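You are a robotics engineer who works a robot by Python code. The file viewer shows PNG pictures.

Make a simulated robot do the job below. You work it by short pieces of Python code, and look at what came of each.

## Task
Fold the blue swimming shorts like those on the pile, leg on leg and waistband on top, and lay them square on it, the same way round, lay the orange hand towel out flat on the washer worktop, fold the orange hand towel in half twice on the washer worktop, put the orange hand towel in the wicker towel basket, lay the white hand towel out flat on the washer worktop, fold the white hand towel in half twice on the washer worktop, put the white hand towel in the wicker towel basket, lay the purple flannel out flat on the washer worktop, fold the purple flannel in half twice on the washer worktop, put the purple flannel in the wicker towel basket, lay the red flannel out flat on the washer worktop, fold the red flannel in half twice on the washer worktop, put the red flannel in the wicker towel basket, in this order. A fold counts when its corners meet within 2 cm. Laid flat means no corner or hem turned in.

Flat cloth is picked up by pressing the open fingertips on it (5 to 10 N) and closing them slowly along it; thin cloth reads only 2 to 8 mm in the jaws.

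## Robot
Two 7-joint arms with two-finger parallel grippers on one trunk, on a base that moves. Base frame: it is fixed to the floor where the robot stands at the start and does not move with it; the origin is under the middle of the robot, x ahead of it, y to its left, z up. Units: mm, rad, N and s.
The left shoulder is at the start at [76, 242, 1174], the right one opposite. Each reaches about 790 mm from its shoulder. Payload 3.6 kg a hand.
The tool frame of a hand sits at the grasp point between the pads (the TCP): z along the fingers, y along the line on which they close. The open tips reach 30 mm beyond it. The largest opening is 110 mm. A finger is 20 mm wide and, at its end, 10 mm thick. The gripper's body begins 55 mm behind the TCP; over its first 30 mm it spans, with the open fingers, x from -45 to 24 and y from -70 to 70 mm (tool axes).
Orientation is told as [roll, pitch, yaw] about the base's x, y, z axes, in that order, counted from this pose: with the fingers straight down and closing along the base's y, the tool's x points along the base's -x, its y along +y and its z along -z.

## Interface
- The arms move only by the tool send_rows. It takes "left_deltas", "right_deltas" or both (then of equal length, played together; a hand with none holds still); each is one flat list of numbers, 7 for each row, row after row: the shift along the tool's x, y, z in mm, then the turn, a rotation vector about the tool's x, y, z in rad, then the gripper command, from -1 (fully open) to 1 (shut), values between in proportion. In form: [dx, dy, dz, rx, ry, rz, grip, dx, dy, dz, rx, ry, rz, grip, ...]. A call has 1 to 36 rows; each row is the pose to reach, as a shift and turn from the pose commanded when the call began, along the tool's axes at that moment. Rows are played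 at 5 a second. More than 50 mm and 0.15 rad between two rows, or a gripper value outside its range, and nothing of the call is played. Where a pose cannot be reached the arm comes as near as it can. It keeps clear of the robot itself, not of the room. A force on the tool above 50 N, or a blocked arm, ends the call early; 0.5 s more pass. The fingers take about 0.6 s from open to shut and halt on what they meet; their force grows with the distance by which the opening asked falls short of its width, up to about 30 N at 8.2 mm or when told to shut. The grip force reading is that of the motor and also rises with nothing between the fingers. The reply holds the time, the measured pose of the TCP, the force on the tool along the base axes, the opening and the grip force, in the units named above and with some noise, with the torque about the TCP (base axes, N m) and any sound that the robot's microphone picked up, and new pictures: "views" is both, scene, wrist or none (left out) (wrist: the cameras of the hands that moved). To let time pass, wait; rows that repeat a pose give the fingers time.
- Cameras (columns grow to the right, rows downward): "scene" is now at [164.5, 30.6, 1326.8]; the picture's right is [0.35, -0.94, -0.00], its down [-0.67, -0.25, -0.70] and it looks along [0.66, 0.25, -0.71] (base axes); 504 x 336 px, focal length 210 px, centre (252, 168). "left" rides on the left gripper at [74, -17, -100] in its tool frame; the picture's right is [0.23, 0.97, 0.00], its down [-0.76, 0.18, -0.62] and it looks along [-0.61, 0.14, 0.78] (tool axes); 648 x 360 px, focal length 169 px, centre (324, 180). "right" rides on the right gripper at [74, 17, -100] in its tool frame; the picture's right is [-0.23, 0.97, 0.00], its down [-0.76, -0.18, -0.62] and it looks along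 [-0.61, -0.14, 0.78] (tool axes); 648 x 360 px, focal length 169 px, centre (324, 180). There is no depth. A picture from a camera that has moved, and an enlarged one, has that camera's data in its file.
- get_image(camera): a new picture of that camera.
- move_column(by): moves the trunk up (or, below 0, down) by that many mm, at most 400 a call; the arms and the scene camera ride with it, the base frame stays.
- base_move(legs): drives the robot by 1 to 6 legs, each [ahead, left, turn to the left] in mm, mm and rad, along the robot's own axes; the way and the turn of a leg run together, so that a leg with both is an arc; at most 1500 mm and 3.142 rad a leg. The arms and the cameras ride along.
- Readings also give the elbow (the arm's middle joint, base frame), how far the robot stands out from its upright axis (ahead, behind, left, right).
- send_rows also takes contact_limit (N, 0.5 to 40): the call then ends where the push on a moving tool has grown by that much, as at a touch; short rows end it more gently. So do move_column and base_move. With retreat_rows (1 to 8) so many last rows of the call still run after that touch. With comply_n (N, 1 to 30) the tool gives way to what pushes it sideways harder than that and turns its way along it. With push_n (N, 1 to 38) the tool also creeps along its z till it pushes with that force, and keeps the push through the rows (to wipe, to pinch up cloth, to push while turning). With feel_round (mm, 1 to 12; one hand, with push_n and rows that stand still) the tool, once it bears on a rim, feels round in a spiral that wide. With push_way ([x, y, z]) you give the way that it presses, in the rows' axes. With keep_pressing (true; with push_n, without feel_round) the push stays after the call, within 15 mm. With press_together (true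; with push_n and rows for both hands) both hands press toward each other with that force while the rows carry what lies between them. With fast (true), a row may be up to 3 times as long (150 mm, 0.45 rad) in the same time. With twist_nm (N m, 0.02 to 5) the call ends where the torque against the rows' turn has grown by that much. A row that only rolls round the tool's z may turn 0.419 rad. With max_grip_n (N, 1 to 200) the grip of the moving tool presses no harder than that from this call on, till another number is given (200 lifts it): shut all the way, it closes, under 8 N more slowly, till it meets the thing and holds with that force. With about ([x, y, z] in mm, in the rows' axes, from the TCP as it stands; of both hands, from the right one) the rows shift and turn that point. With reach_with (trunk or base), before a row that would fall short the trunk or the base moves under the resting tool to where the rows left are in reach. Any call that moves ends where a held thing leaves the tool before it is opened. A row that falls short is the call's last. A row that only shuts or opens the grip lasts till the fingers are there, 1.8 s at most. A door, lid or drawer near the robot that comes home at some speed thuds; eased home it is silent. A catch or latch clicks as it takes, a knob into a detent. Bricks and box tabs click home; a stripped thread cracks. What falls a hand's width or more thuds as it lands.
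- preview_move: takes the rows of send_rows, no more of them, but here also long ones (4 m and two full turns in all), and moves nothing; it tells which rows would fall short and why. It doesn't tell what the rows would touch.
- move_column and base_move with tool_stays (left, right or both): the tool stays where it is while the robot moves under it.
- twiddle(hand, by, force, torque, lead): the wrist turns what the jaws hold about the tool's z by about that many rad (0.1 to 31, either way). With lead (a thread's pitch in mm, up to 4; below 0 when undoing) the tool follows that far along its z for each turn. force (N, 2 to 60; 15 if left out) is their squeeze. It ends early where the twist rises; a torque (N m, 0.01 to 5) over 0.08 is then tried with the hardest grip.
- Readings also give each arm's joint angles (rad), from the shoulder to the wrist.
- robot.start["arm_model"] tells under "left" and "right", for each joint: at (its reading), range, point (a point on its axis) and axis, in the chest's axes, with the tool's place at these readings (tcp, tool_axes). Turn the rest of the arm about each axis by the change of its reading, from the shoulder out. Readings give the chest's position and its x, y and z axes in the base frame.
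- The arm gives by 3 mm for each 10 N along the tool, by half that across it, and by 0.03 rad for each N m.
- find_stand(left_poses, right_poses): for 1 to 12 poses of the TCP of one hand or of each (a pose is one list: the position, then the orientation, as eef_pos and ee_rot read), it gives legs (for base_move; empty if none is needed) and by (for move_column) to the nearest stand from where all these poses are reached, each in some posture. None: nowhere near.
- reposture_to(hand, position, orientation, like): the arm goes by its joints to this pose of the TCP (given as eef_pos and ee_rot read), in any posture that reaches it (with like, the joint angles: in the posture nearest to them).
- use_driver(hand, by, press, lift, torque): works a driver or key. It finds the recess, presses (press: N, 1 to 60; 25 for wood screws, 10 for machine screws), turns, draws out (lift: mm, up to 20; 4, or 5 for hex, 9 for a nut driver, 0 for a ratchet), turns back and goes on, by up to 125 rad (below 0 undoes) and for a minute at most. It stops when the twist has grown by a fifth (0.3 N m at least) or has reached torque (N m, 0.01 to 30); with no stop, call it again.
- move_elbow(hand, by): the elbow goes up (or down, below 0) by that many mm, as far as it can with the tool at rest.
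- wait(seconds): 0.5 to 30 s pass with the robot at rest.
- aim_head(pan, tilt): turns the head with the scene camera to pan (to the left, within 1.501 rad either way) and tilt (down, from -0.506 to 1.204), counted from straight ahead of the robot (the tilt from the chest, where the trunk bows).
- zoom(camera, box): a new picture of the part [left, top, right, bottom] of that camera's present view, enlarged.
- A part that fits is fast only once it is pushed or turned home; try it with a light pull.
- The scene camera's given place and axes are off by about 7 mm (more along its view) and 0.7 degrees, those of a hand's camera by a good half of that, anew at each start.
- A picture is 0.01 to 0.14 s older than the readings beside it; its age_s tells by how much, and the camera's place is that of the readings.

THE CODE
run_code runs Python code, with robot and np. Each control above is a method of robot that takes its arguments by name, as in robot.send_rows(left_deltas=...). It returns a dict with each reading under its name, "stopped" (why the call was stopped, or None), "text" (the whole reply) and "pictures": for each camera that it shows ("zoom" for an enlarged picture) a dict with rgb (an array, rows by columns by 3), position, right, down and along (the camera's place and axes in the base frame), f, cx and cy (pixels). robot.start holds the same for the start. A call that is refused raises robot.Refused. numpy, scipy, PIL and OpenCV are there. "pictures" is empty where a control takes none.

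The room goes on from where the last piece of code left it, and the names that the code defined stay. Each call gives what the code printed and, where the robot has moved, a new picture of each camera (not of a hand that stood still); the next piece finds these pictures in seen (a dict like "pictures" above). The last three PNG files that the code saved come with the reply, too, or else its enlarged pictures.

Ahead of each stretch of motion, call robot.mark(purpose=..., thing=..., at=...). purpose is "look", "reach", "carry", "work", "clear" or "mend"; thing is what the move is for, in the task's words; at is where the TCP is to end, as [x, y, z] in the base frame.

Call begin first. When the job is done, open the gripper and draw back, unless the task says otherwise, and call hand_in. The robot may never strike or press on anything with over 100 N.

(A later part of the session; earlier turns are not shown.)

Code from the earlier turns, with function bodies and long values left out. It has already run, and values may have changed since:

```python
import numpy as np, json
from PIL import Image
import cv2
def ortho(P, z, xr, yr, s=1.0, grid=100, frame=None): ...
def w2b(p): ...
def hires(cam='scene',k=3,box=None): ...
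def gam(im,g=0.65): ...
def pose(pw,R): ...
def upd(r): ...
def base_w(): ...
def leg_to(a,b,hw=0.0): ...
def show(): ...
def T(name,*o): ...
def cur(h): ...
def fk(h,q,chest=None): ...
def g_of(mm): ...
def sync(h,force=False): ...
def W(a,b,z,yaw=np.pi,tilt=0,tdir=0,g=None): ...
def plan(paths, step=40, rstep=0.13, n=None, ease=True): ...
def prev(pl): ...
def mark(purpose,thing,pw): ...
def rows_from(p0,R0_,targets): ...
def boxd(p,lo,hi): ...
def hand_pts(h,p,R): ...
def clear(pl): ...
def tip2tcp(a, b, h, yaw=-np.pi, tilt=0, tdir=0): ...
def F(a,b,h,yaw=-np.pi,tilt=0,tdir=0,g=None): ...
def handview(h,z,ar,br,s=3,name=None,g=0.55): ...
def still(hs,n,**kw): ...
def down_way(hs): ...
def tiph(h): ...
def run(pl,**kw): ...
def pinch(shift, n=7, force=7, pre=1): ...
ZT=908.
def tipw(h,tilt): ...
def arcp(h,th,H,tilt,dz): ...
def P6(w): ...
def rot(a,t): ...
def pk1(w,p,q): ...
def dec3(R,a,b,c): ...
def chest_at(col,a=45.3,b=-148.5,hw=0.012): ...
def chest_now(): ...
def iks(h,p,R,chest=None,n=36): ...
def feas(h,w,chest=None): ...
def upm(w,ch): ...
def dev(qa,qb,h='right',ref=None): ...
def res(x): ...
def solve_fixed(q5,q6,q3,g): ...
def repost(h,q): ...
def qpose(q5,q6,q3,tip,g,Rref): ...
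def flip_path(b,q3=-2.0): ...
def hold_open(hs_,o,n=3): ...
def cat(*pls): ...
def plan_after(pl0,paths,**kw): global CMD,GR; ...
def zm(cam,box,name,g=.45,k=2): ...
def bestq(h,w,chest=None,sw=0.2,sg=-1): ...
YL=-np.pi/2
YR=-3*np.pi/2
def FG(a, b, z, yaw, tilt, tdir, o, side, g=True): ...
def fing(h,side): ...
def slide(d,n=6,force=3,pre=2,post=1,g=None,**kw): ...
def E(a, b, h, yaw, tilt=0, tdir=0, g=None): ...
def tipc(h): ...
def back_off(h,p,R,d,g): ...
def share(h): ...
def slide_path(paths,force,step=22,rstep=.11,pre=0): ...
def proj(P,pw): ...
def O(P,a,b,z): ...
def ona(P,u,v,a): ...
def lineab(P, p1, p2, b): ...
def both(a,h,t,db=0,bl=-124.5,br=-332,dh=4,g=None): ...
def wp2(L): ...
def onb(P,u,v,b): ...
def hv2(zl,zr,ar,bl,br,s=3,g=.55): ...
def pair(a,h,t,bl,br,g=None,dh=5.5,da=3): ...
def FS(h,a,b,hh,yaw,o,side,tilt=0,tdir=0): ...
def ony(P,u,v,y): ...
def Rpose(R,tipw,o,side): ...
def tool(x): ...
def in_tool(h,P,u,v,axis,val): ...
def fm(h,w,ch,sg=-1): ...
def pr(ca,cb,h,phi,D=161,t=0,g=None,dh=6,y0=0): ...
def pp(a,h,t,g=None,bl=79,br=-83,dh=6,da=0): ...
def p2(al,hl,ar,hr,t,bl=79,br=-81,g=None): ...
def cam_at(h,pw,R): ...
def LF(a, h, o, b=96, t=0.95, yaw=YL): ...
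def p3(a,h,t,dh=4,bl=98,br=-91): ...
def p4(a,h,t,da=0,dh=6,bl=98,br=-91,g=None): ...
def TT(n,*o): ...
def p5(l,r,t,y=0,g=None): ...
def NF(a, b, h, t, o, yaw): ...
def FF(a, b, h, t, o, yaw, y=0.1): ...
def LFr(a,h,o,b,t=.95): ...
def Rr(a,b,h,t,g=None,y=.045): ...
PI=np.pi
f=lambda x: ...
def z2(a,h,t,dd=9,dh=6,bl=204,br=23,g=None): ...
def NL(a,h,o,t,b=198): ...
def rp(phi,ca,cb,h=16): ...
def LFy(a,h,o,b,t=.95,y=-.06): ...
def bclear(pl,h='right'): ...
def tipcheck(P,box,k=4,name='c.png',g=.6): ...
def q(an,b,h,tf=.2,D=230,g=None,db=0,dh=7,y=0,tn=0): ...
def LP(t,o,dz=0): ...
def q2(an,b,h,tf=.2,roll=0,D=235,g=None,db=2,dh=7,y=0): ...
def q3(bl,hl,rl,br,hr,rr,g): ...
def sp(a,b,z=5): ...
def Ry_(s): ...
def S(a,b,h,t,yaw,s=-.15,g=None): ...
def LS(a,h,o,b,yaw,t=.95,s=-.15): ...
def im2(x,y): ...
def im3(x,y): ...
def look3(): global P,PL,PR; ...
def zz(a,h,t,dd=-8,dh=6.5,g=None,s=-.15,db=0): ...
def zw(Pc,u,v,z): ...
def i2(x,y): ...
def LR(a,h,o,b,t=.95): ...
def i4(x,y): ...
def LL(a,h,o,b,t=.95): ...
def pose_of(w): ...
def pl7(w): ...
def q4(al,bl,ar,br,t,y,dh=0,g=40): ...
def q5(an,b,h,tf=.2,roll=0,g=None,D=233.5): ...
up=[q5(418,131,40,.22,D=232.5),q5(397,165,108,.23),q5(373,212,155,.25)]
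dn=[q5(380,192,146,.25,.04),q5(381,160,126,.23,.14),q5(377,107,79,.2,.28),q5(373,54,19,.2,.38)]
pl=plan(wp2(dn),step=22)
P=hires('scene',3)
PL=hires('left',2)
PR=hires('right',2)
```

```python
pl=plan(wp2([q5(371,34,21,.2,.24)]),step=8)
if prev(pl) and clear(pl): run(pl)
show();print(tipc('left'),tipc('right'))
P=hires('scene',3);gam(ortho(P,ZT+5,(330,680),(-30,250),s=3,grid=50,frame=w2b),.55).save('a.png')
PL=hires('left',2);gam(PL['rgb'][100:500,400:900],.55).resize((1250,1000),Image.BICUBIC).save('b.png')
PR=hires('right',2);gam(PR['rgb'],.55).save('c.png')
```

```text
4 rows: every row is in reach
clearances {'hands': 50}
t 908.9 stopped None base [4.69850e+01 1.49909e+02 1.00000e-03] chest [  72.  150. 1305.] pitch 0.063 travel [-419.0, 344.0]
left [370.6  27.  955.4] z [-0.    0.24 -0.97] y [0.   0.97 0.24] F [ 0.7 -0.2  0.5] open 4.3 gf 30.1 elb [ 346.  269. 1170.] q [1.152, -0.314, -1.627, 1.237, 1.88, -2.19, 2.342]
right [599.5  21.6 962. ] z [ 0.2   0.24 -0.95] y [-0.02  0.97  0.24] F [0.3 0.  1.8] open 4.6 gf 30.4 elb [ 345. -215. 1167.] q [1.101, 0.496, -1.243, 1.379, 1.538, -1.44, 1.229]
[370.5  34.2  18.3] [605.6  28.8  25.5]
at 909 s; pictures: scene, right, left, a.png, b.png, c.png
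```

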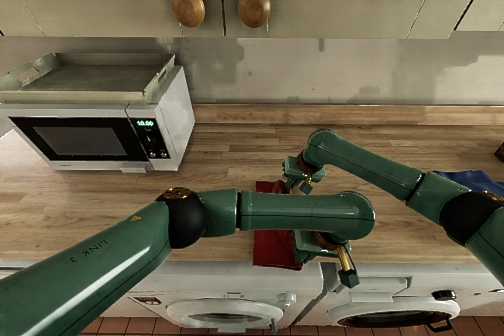

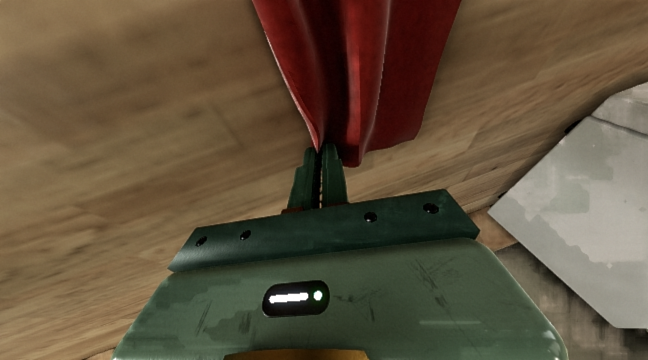

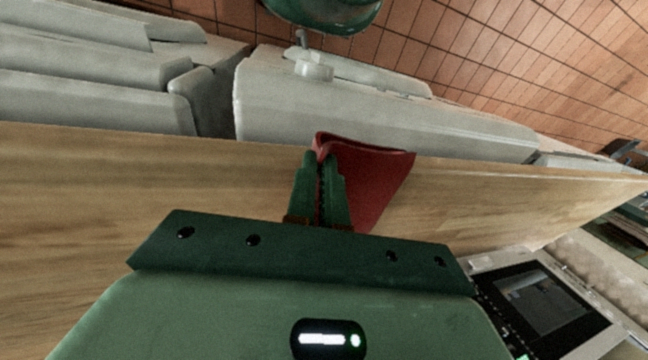

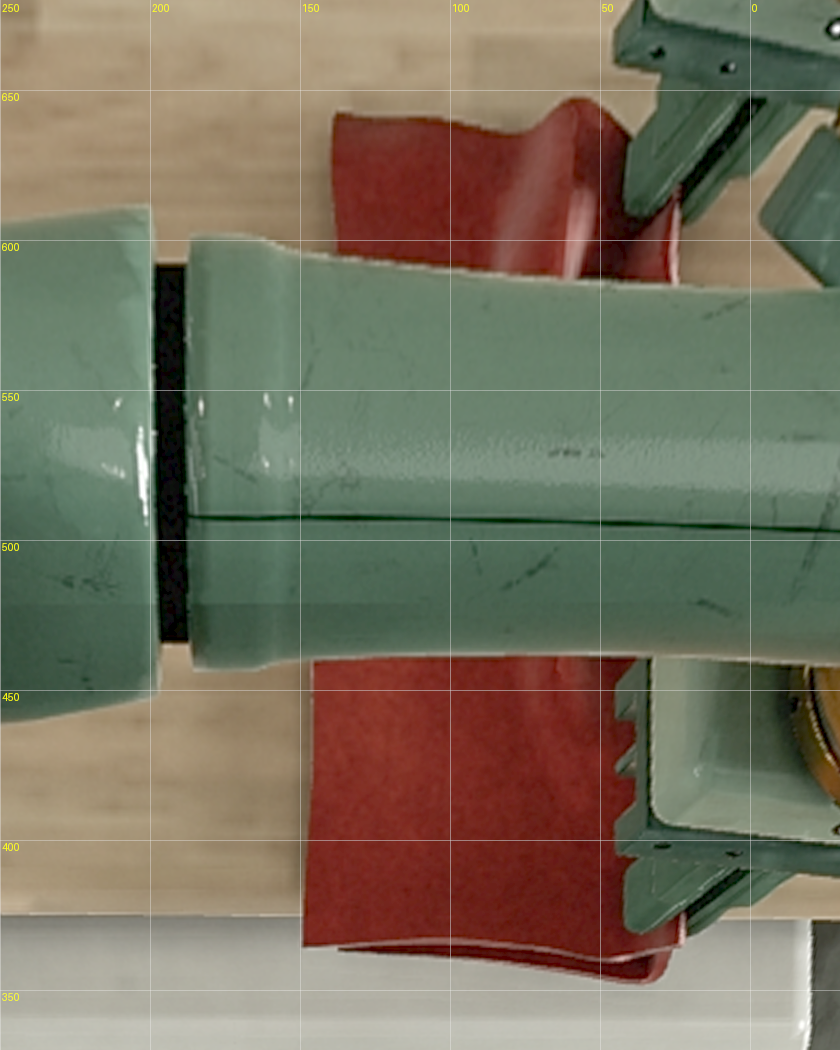

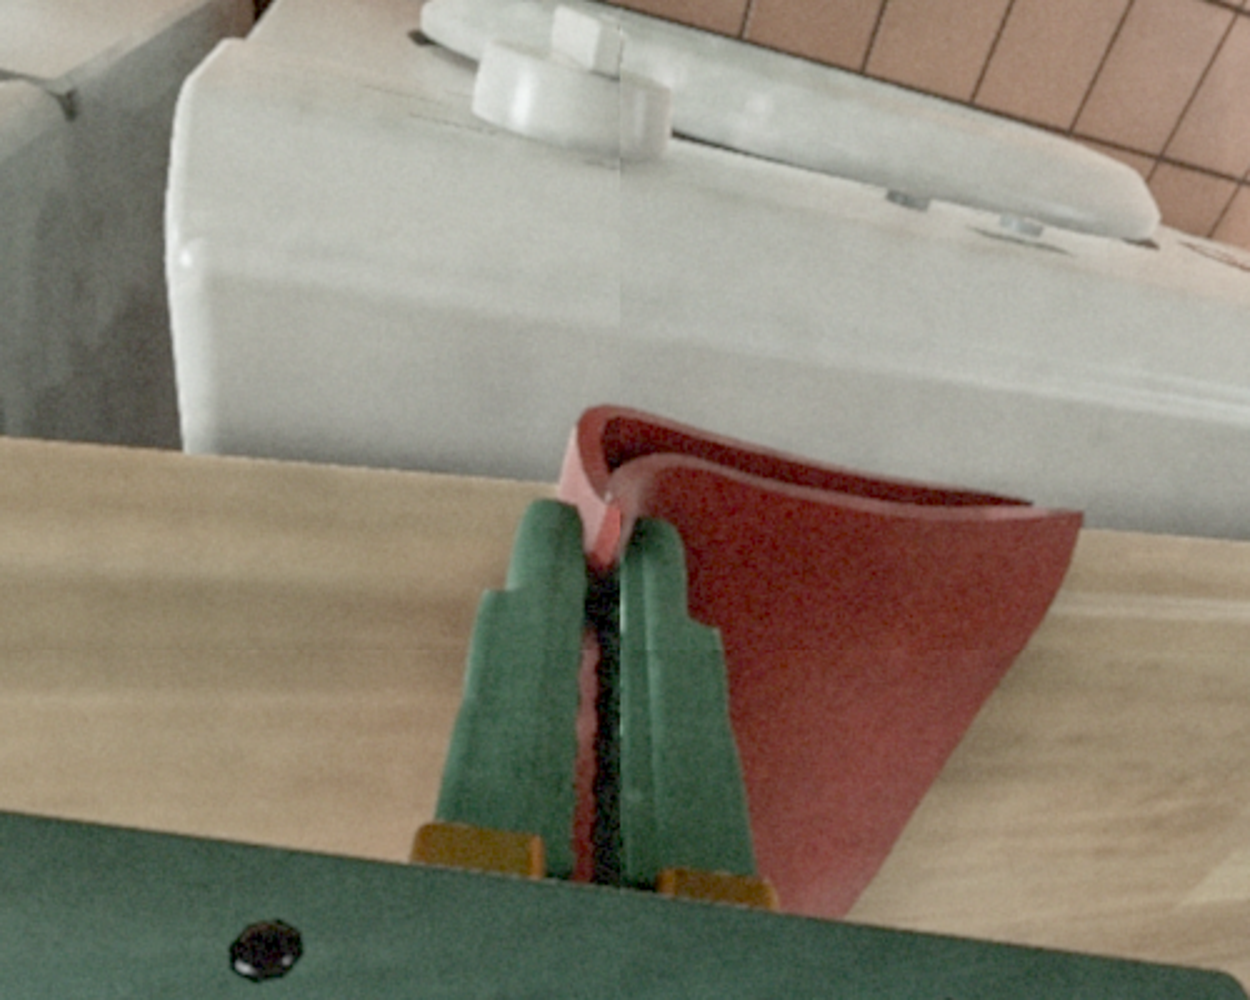

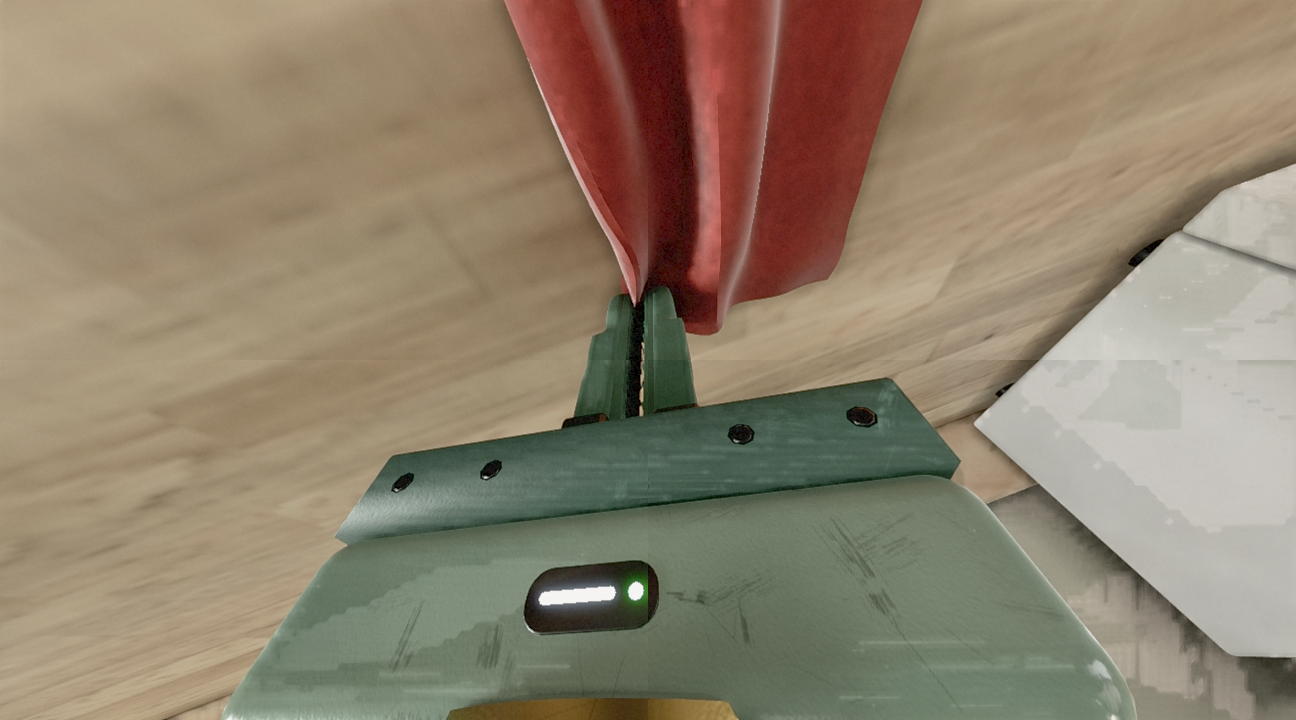

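```python
def q6(bl,hl,rl,br,hr,rr,g,a=360): return q5(a,bl,hl,.2,rl,g=g)[0],q5(a,br,hr,.2,rr,g=g)[1]
pl=plan(wp2([q5(360,33,21,.2,.24)]),step=6)
pl=plan_after(pl,wp2([q6(28,21,.2,26,22,.28,26),q6(10,28,.12,0,30,.32,40),q6(8,70,.06,-8,70,.25,40)]),step=16)
pl=plan_after(pl,{'left':[E(345,100,110,-.7,.1,0,55),E(340,236,100,YL,.25,0,80)],'right':[E(570,-15,95,-2*PI+.8,.3,0,45),E(520,-30,90,YR,.4,0,50)]},step=40,rstep=.14)
mark('clear','red flannel',[333,236,ZT+129])
if prev(pl) and clear(pl): run(pl)
show()
P=hires('scene',3);gam(ortho(P,ZT+5,(330,680),(-50,230),s=3,grid=50,frame=w2b),.55).save('a.png')
PL=hires('left',2);gam(PL['rgb'][200:550,500:1000],.5).resize((1250,875),Image.BICUBIC).save('b.png')
PR=hires('right',2);gam(PR['rgb'],.55).save('c.png')
```

```text
26 rows: every row is in reach
clearances {'hands': 50}
t 914.5 stopped None base [4.69850e+01 1.49909e+02 1.00000e-03] chest [  72.  150. 1305.] pitch 0.063 travel [-419.0, 344.0]
left [ 332.4  235.6 1035.7] z [ 0.25  0.   -0.97] y [ 0.97 -0.    0.25] F [ 0.2 -0.1  0.1] open 78.8 gf 0.1 elb [ 341.  512. 1159.] q [1.094, 0.489, -1.456, 2.435, 1.82, -2.426, 1.145]
right [ 509.2  -30.5 1022.2] z [ 0.39  0.   -0.92] y [-0.92 -0.   -0.39] F [ 0.8 -0.5  0.4] open 49.0 gf 0.0 elb [ 312. -292. 1205.] q [1.185, 0.789, -1.395, 2.04, 1.382, -1.738, 0.208]
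at 915 s; pictures: scene, right, left, a.png, b.png, c.png
```

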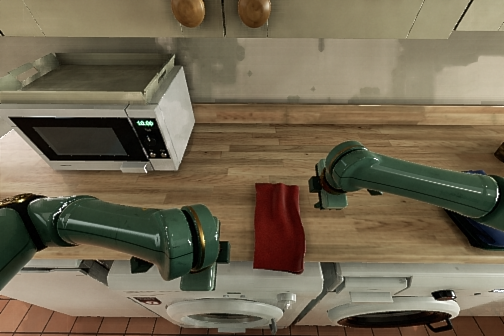

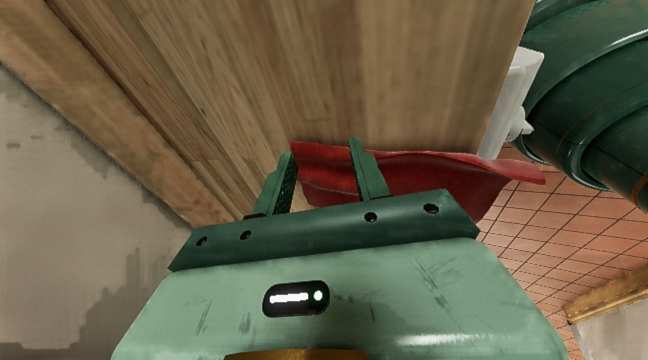

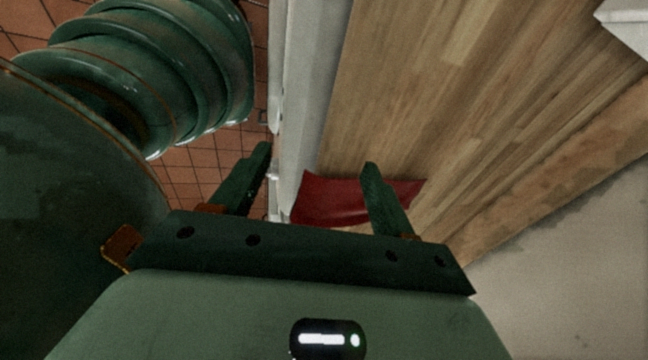

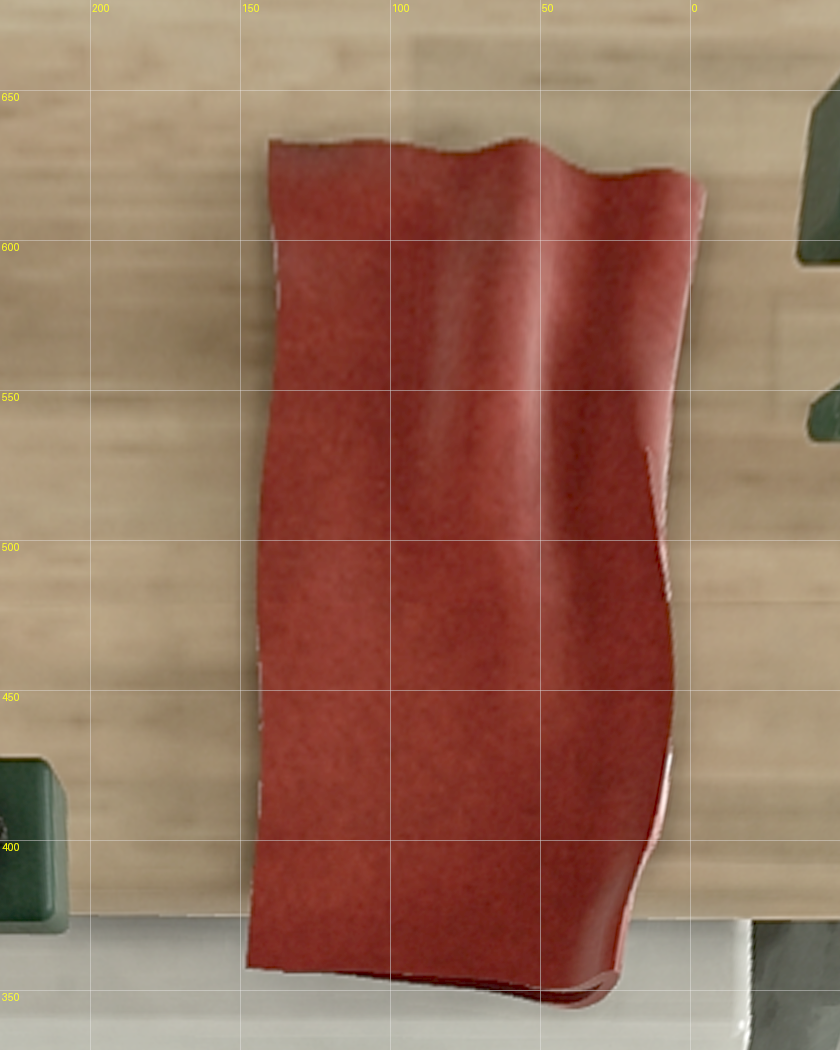

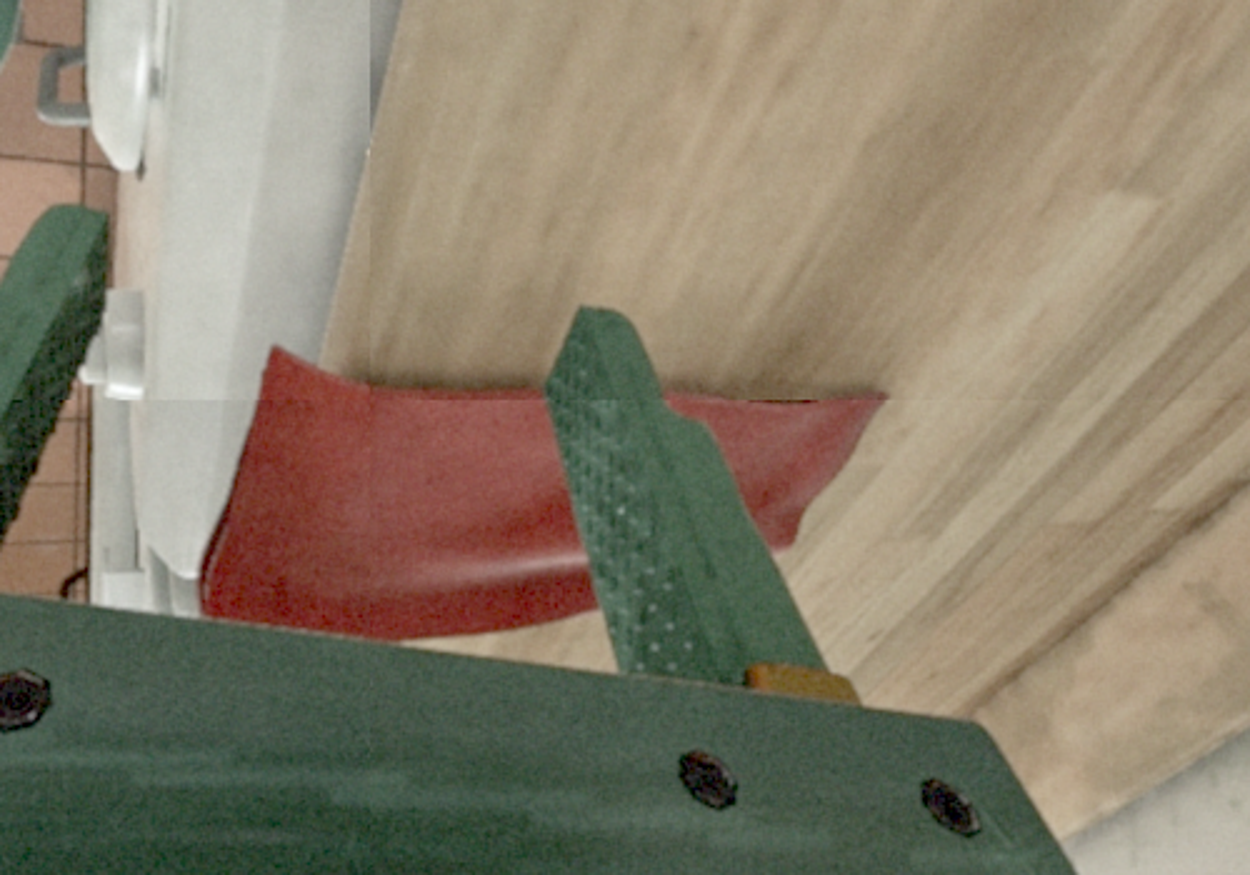

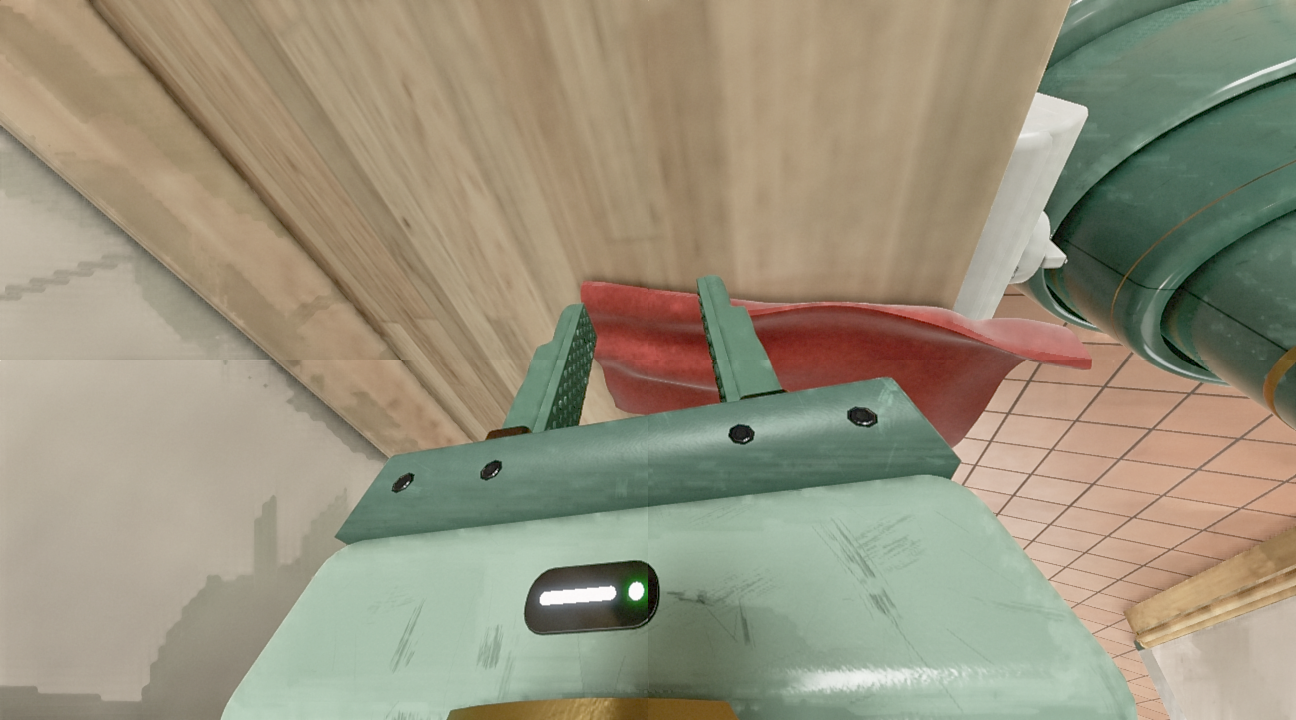

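```python
ZL=zm('left',[280,155,440,235],'b.png',g=.45,k=2)
ZR=zm('right',[350,125,560,235],'c.png',g=.45,k=2)
im=np.array(ortho(P,ZT+5,(330,680),(-50,230),s=3,grid=0,frame=w2b)).astype(float)[:,:,0]
im=cv2.GaussianBlur(im,(0,0),3);lo,hi=np.percentile(im[200:900,260:640],[1,99])
Image.fromarray(np.clip((im-lo)/(hi-lo)*255,0,255).astype(np.uint8)).save('a.png')
```

```text
at 915 s; pictures: b.png, c.png, a.png
```

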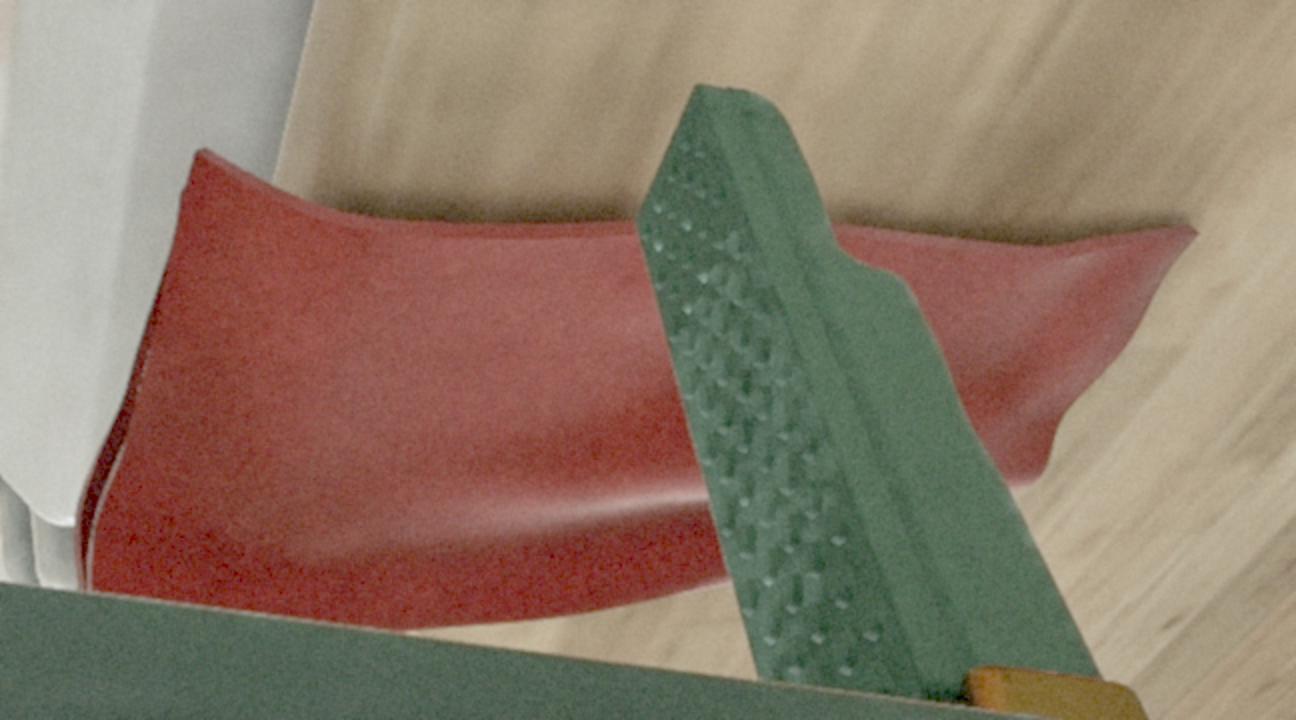

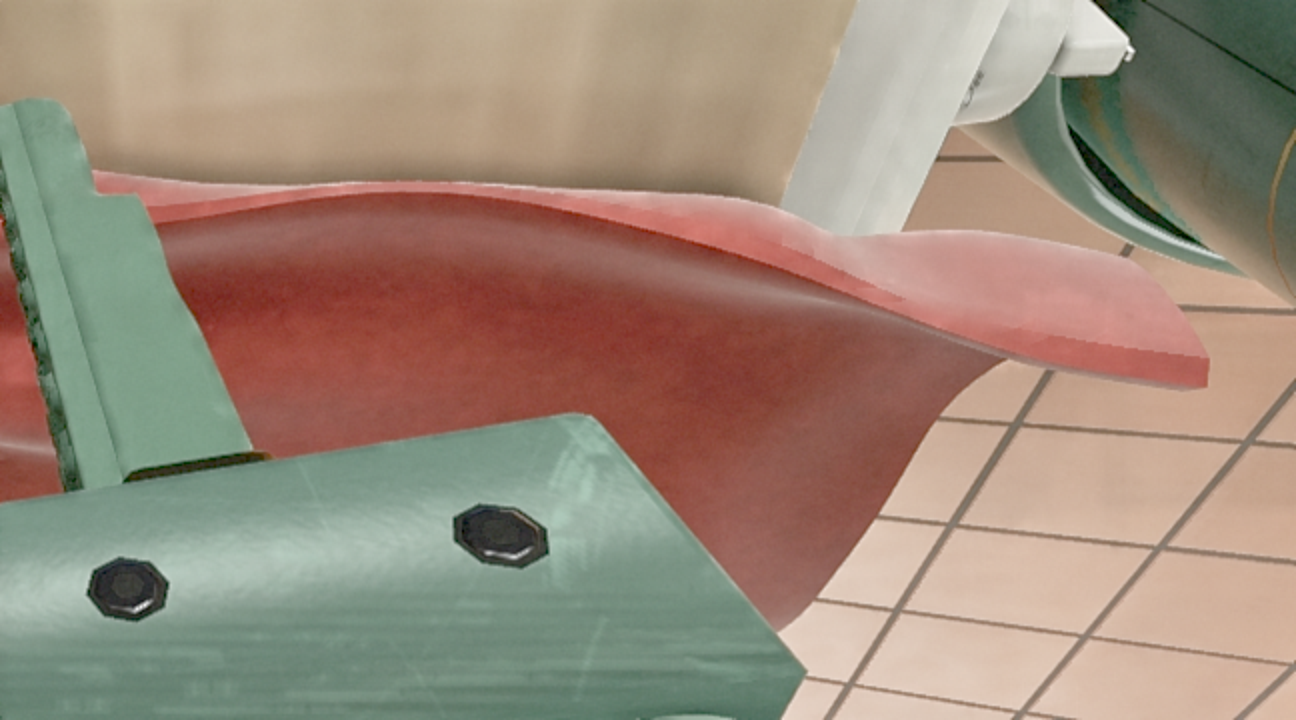

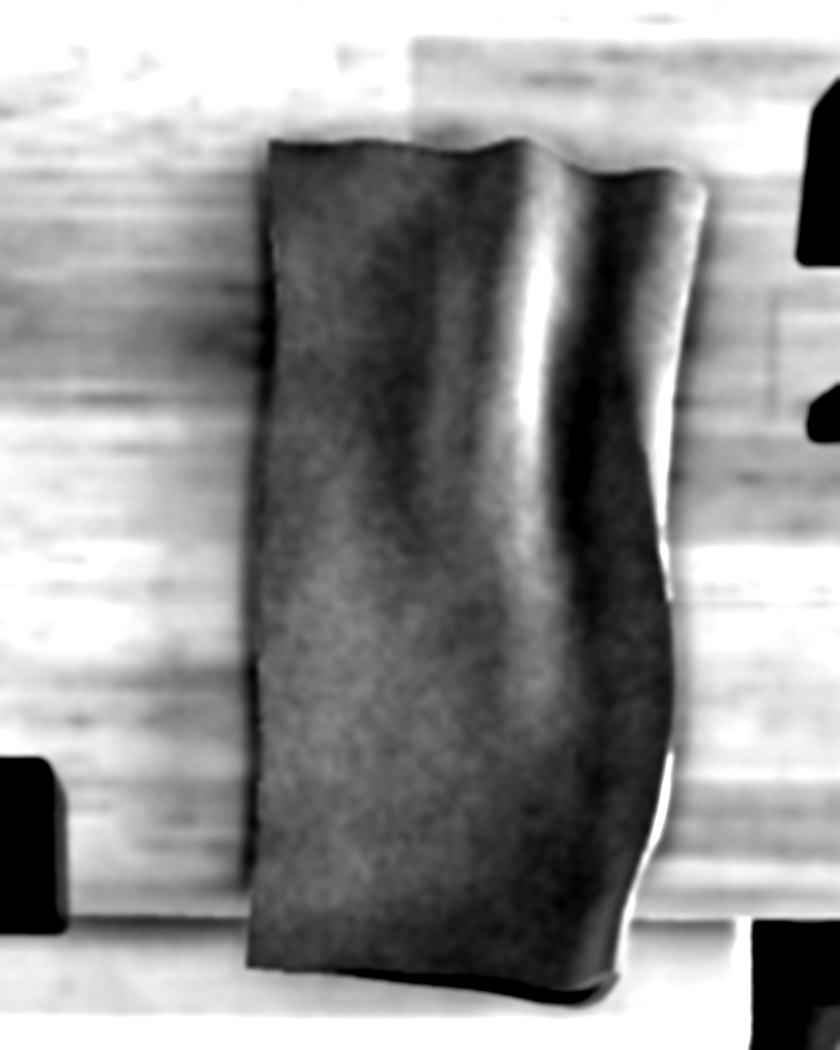

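```python
ZS=zm('scene',[280,255,316,279],'a.png',g=.5,k=2)
def sp(a,b,z=5): return (P,*proj(P,[a,b,ZT+z]))
TT('apex near end',sp(356,24),(ZR,1209,370))
TT('base near end',sp(345,34),(ZR,1135,262))
TT('top corner',sp(357.5,148),(ZL,200,151))
for a_ in (380,400,430,460):
    for h_ in (10,20,30): print(a_,h_,np.round(proj(ZR,[a_,{380:20,400:14,430:8,460:6}[a_]+(150-15)*(h_-5)/540,ZT+h_])),end=' | ')
    print()
```

```text
apex near end [347.   29.2  30.1] [0.9 0.9]
base near end [344.9  31.9   0.9] [1.8 1.8]
top corner [354.7 148.2   3.5] [3.2 3.2]
380 10 [871. 239.] | 380 20 [883. 288.] | 380 30 [895. 340.] | 
400 10 [726. 205.] | 400 20 [733. 252.] | 400 30 [741. 301.] | 
430 10 [522. 174.] | 430 20 [522. 217.] | 430 30 [523. 263.] | 
460 10 [335. 164.] | 460 20 [331. 204.] | 460 30 [326. 247.] |
at 915 s; pictures: a.png
```

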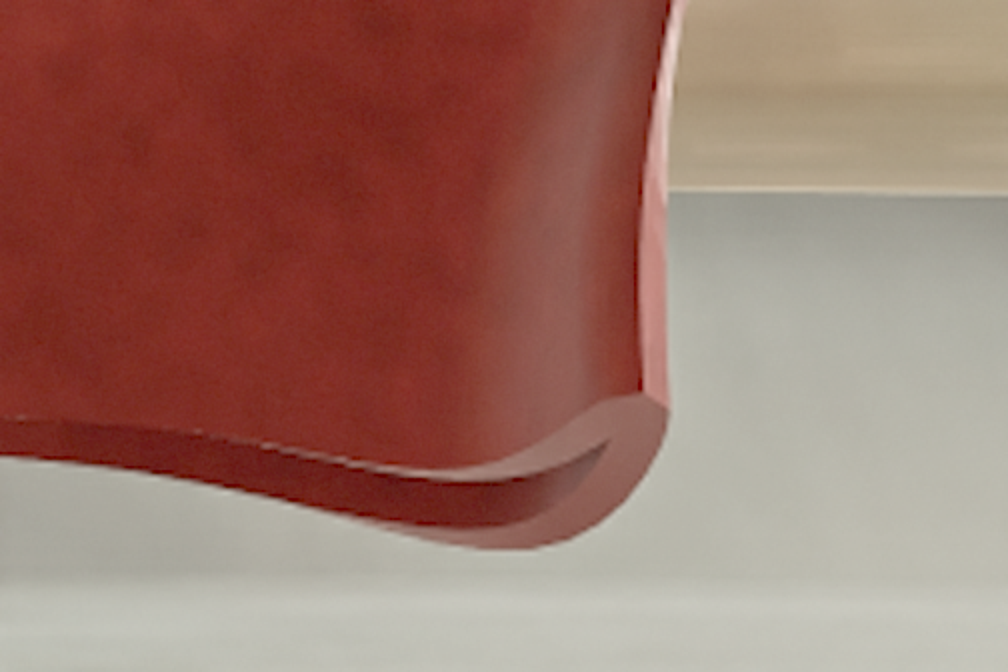

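```python
mark('reach','red flannel',[345,27,ZT+34])
upd(robot.move_column(by=120))
for h in('left','right'): sync(h,True)
show()
LW=[S(355,230,150,.3,YL,-.04,85),S(365,220,80,.55,YL,-.1,88),LS(335,10,88,205,YL,.8,-.14),LS(328,-15,88,195,YL,.9)]
for tg in (1.1,1.0):
    RW=[E(470,-20,170,YR+.35,.55,0,48),E(390,0,110,YR+.95,.8,0,46),E(335,22,55,-PI,tg-.05,0,44),E(338,27,37,-PI,tg,0,44)]
    pl=plan({'left':LW,'right':RW},step=42,rstep=.14)
    p2_=plan_after(pl,{'left':[LW[-1]],'right':[E(371,27,21,-PI,tg,0,44)]},step=14)
    p3_=plan_after(p2_,{'left':[LW[-1]],'right':[S(368,10,15,1.05,YR,-(PI/2-tg),0)]},step=14)
    prev(p3_);clear(p3_)
```

```text
t 916.5 stopped None base [4.69850e+01 1.49909e+02 1.00000e-03] chest [  56.  150. 1425.] pitch 0.018 travel [-539.0, 224.0]
left [ 333.1  235.9 1154.6] z [ 0.25  0.   -0.97] y [0.97 0.   0.25] F [ 0.6 -0.2  0.2] open 78.8 gf 0.1 elb [ 366.  506. 1406.] q [1.553, 0.457, -1.895, 2.386, 1.616, -1.766, 0.97]
right [ 510.3  -30.8 1140.8] z [ 0.39  0.   -0.92] y [-0.92 -0.   -0.39] F [ 0.6 -0.3  0.6] open 49.0 gf 0.1 elb [ 299. -286. 1322.] q [1.131, 0.763, -1.37, 1.97, 1.381, -1.721, 0.152]
35 rows: every row is in reach
clearances {'hands': 45}
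35 rows: every row is in reach
clearances {'hands': 46}
at 917 s; pictures: scene, right, left
```

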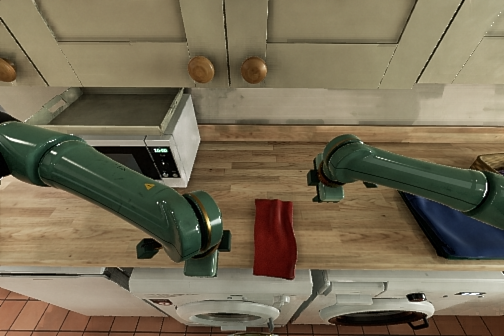

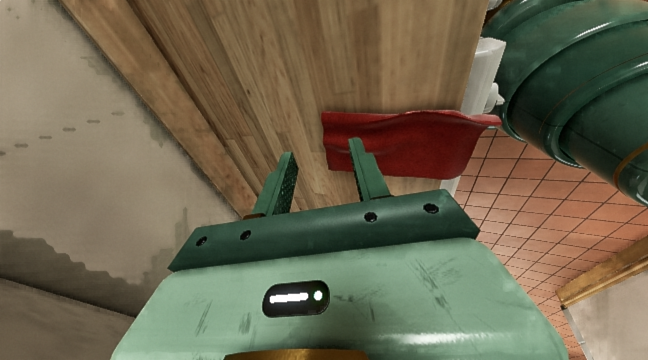

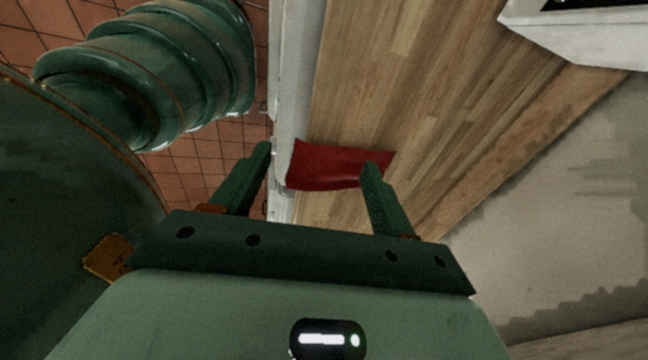

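```python
tg=1.1
RW=[E(470,-20,170,YR+.35,.55,0,48),E(390,0,110,YR+.95,.8,0,46),E(335,22,58,-PI,tg-.05,0,44),E(342,27,37,-PI,tg,0,44)]
pl=plan({'left':LW,'right':RW},step=42,rstep=.14)
if prev(pl) and clear(pl): run(pl)
show();print(tipc('right'))
PR=hires('right',2);gam(PR['rgb'][0:550,350:1050],.5).resize((1400,1100),Image.BICUBIC).save('c.png')
PL=hires('left',2);gam(PL['rgb'][150:550,400:1000],.5).resize((1350,900),Image.BICUBIC).save('b.png')
P=hires('scene',3);gam(P['rgb'][550:1008,650:1100],.55).resize((1125,1145),Image.BICUBIC).save('a.png')
```

```text
15 rows: every row is in reach
clearances {'hands': 46}
t 920.0 stopped None base [4.69850e+01 1.49909e+02 1.00000e-03] chest [  55.  150. 1426.] pitch 0.017 travel [-539.0, 224.0]
left [330.7 199.3 946.6] z [ 0.77 -0.15 -0.62] y [0.62 0.   0.78] F [ 0.4 -0.2  0.1] open 88.8 gf 0.1 elb [ 287.  458. 1205.] q [0.841, 0.288, -2.227, 1.833, 0.257, -1.841, 1.213]
right [315.2  28.4 960.2] z [ 0.89 -0.   -0.45] y [ 0. -1.  0.] F [ 0.4 -0.2  0.4] open 45.9 gf 0.1 elb [ 241. -206. 1186.] q [0.675, 0.454, -2.171, 1.868, 0.122, -2.149, -0.267]
[341.9  28.4  38.7]
at 920 s; pictures: scene, right, left, c.png, b.png, a.png
```

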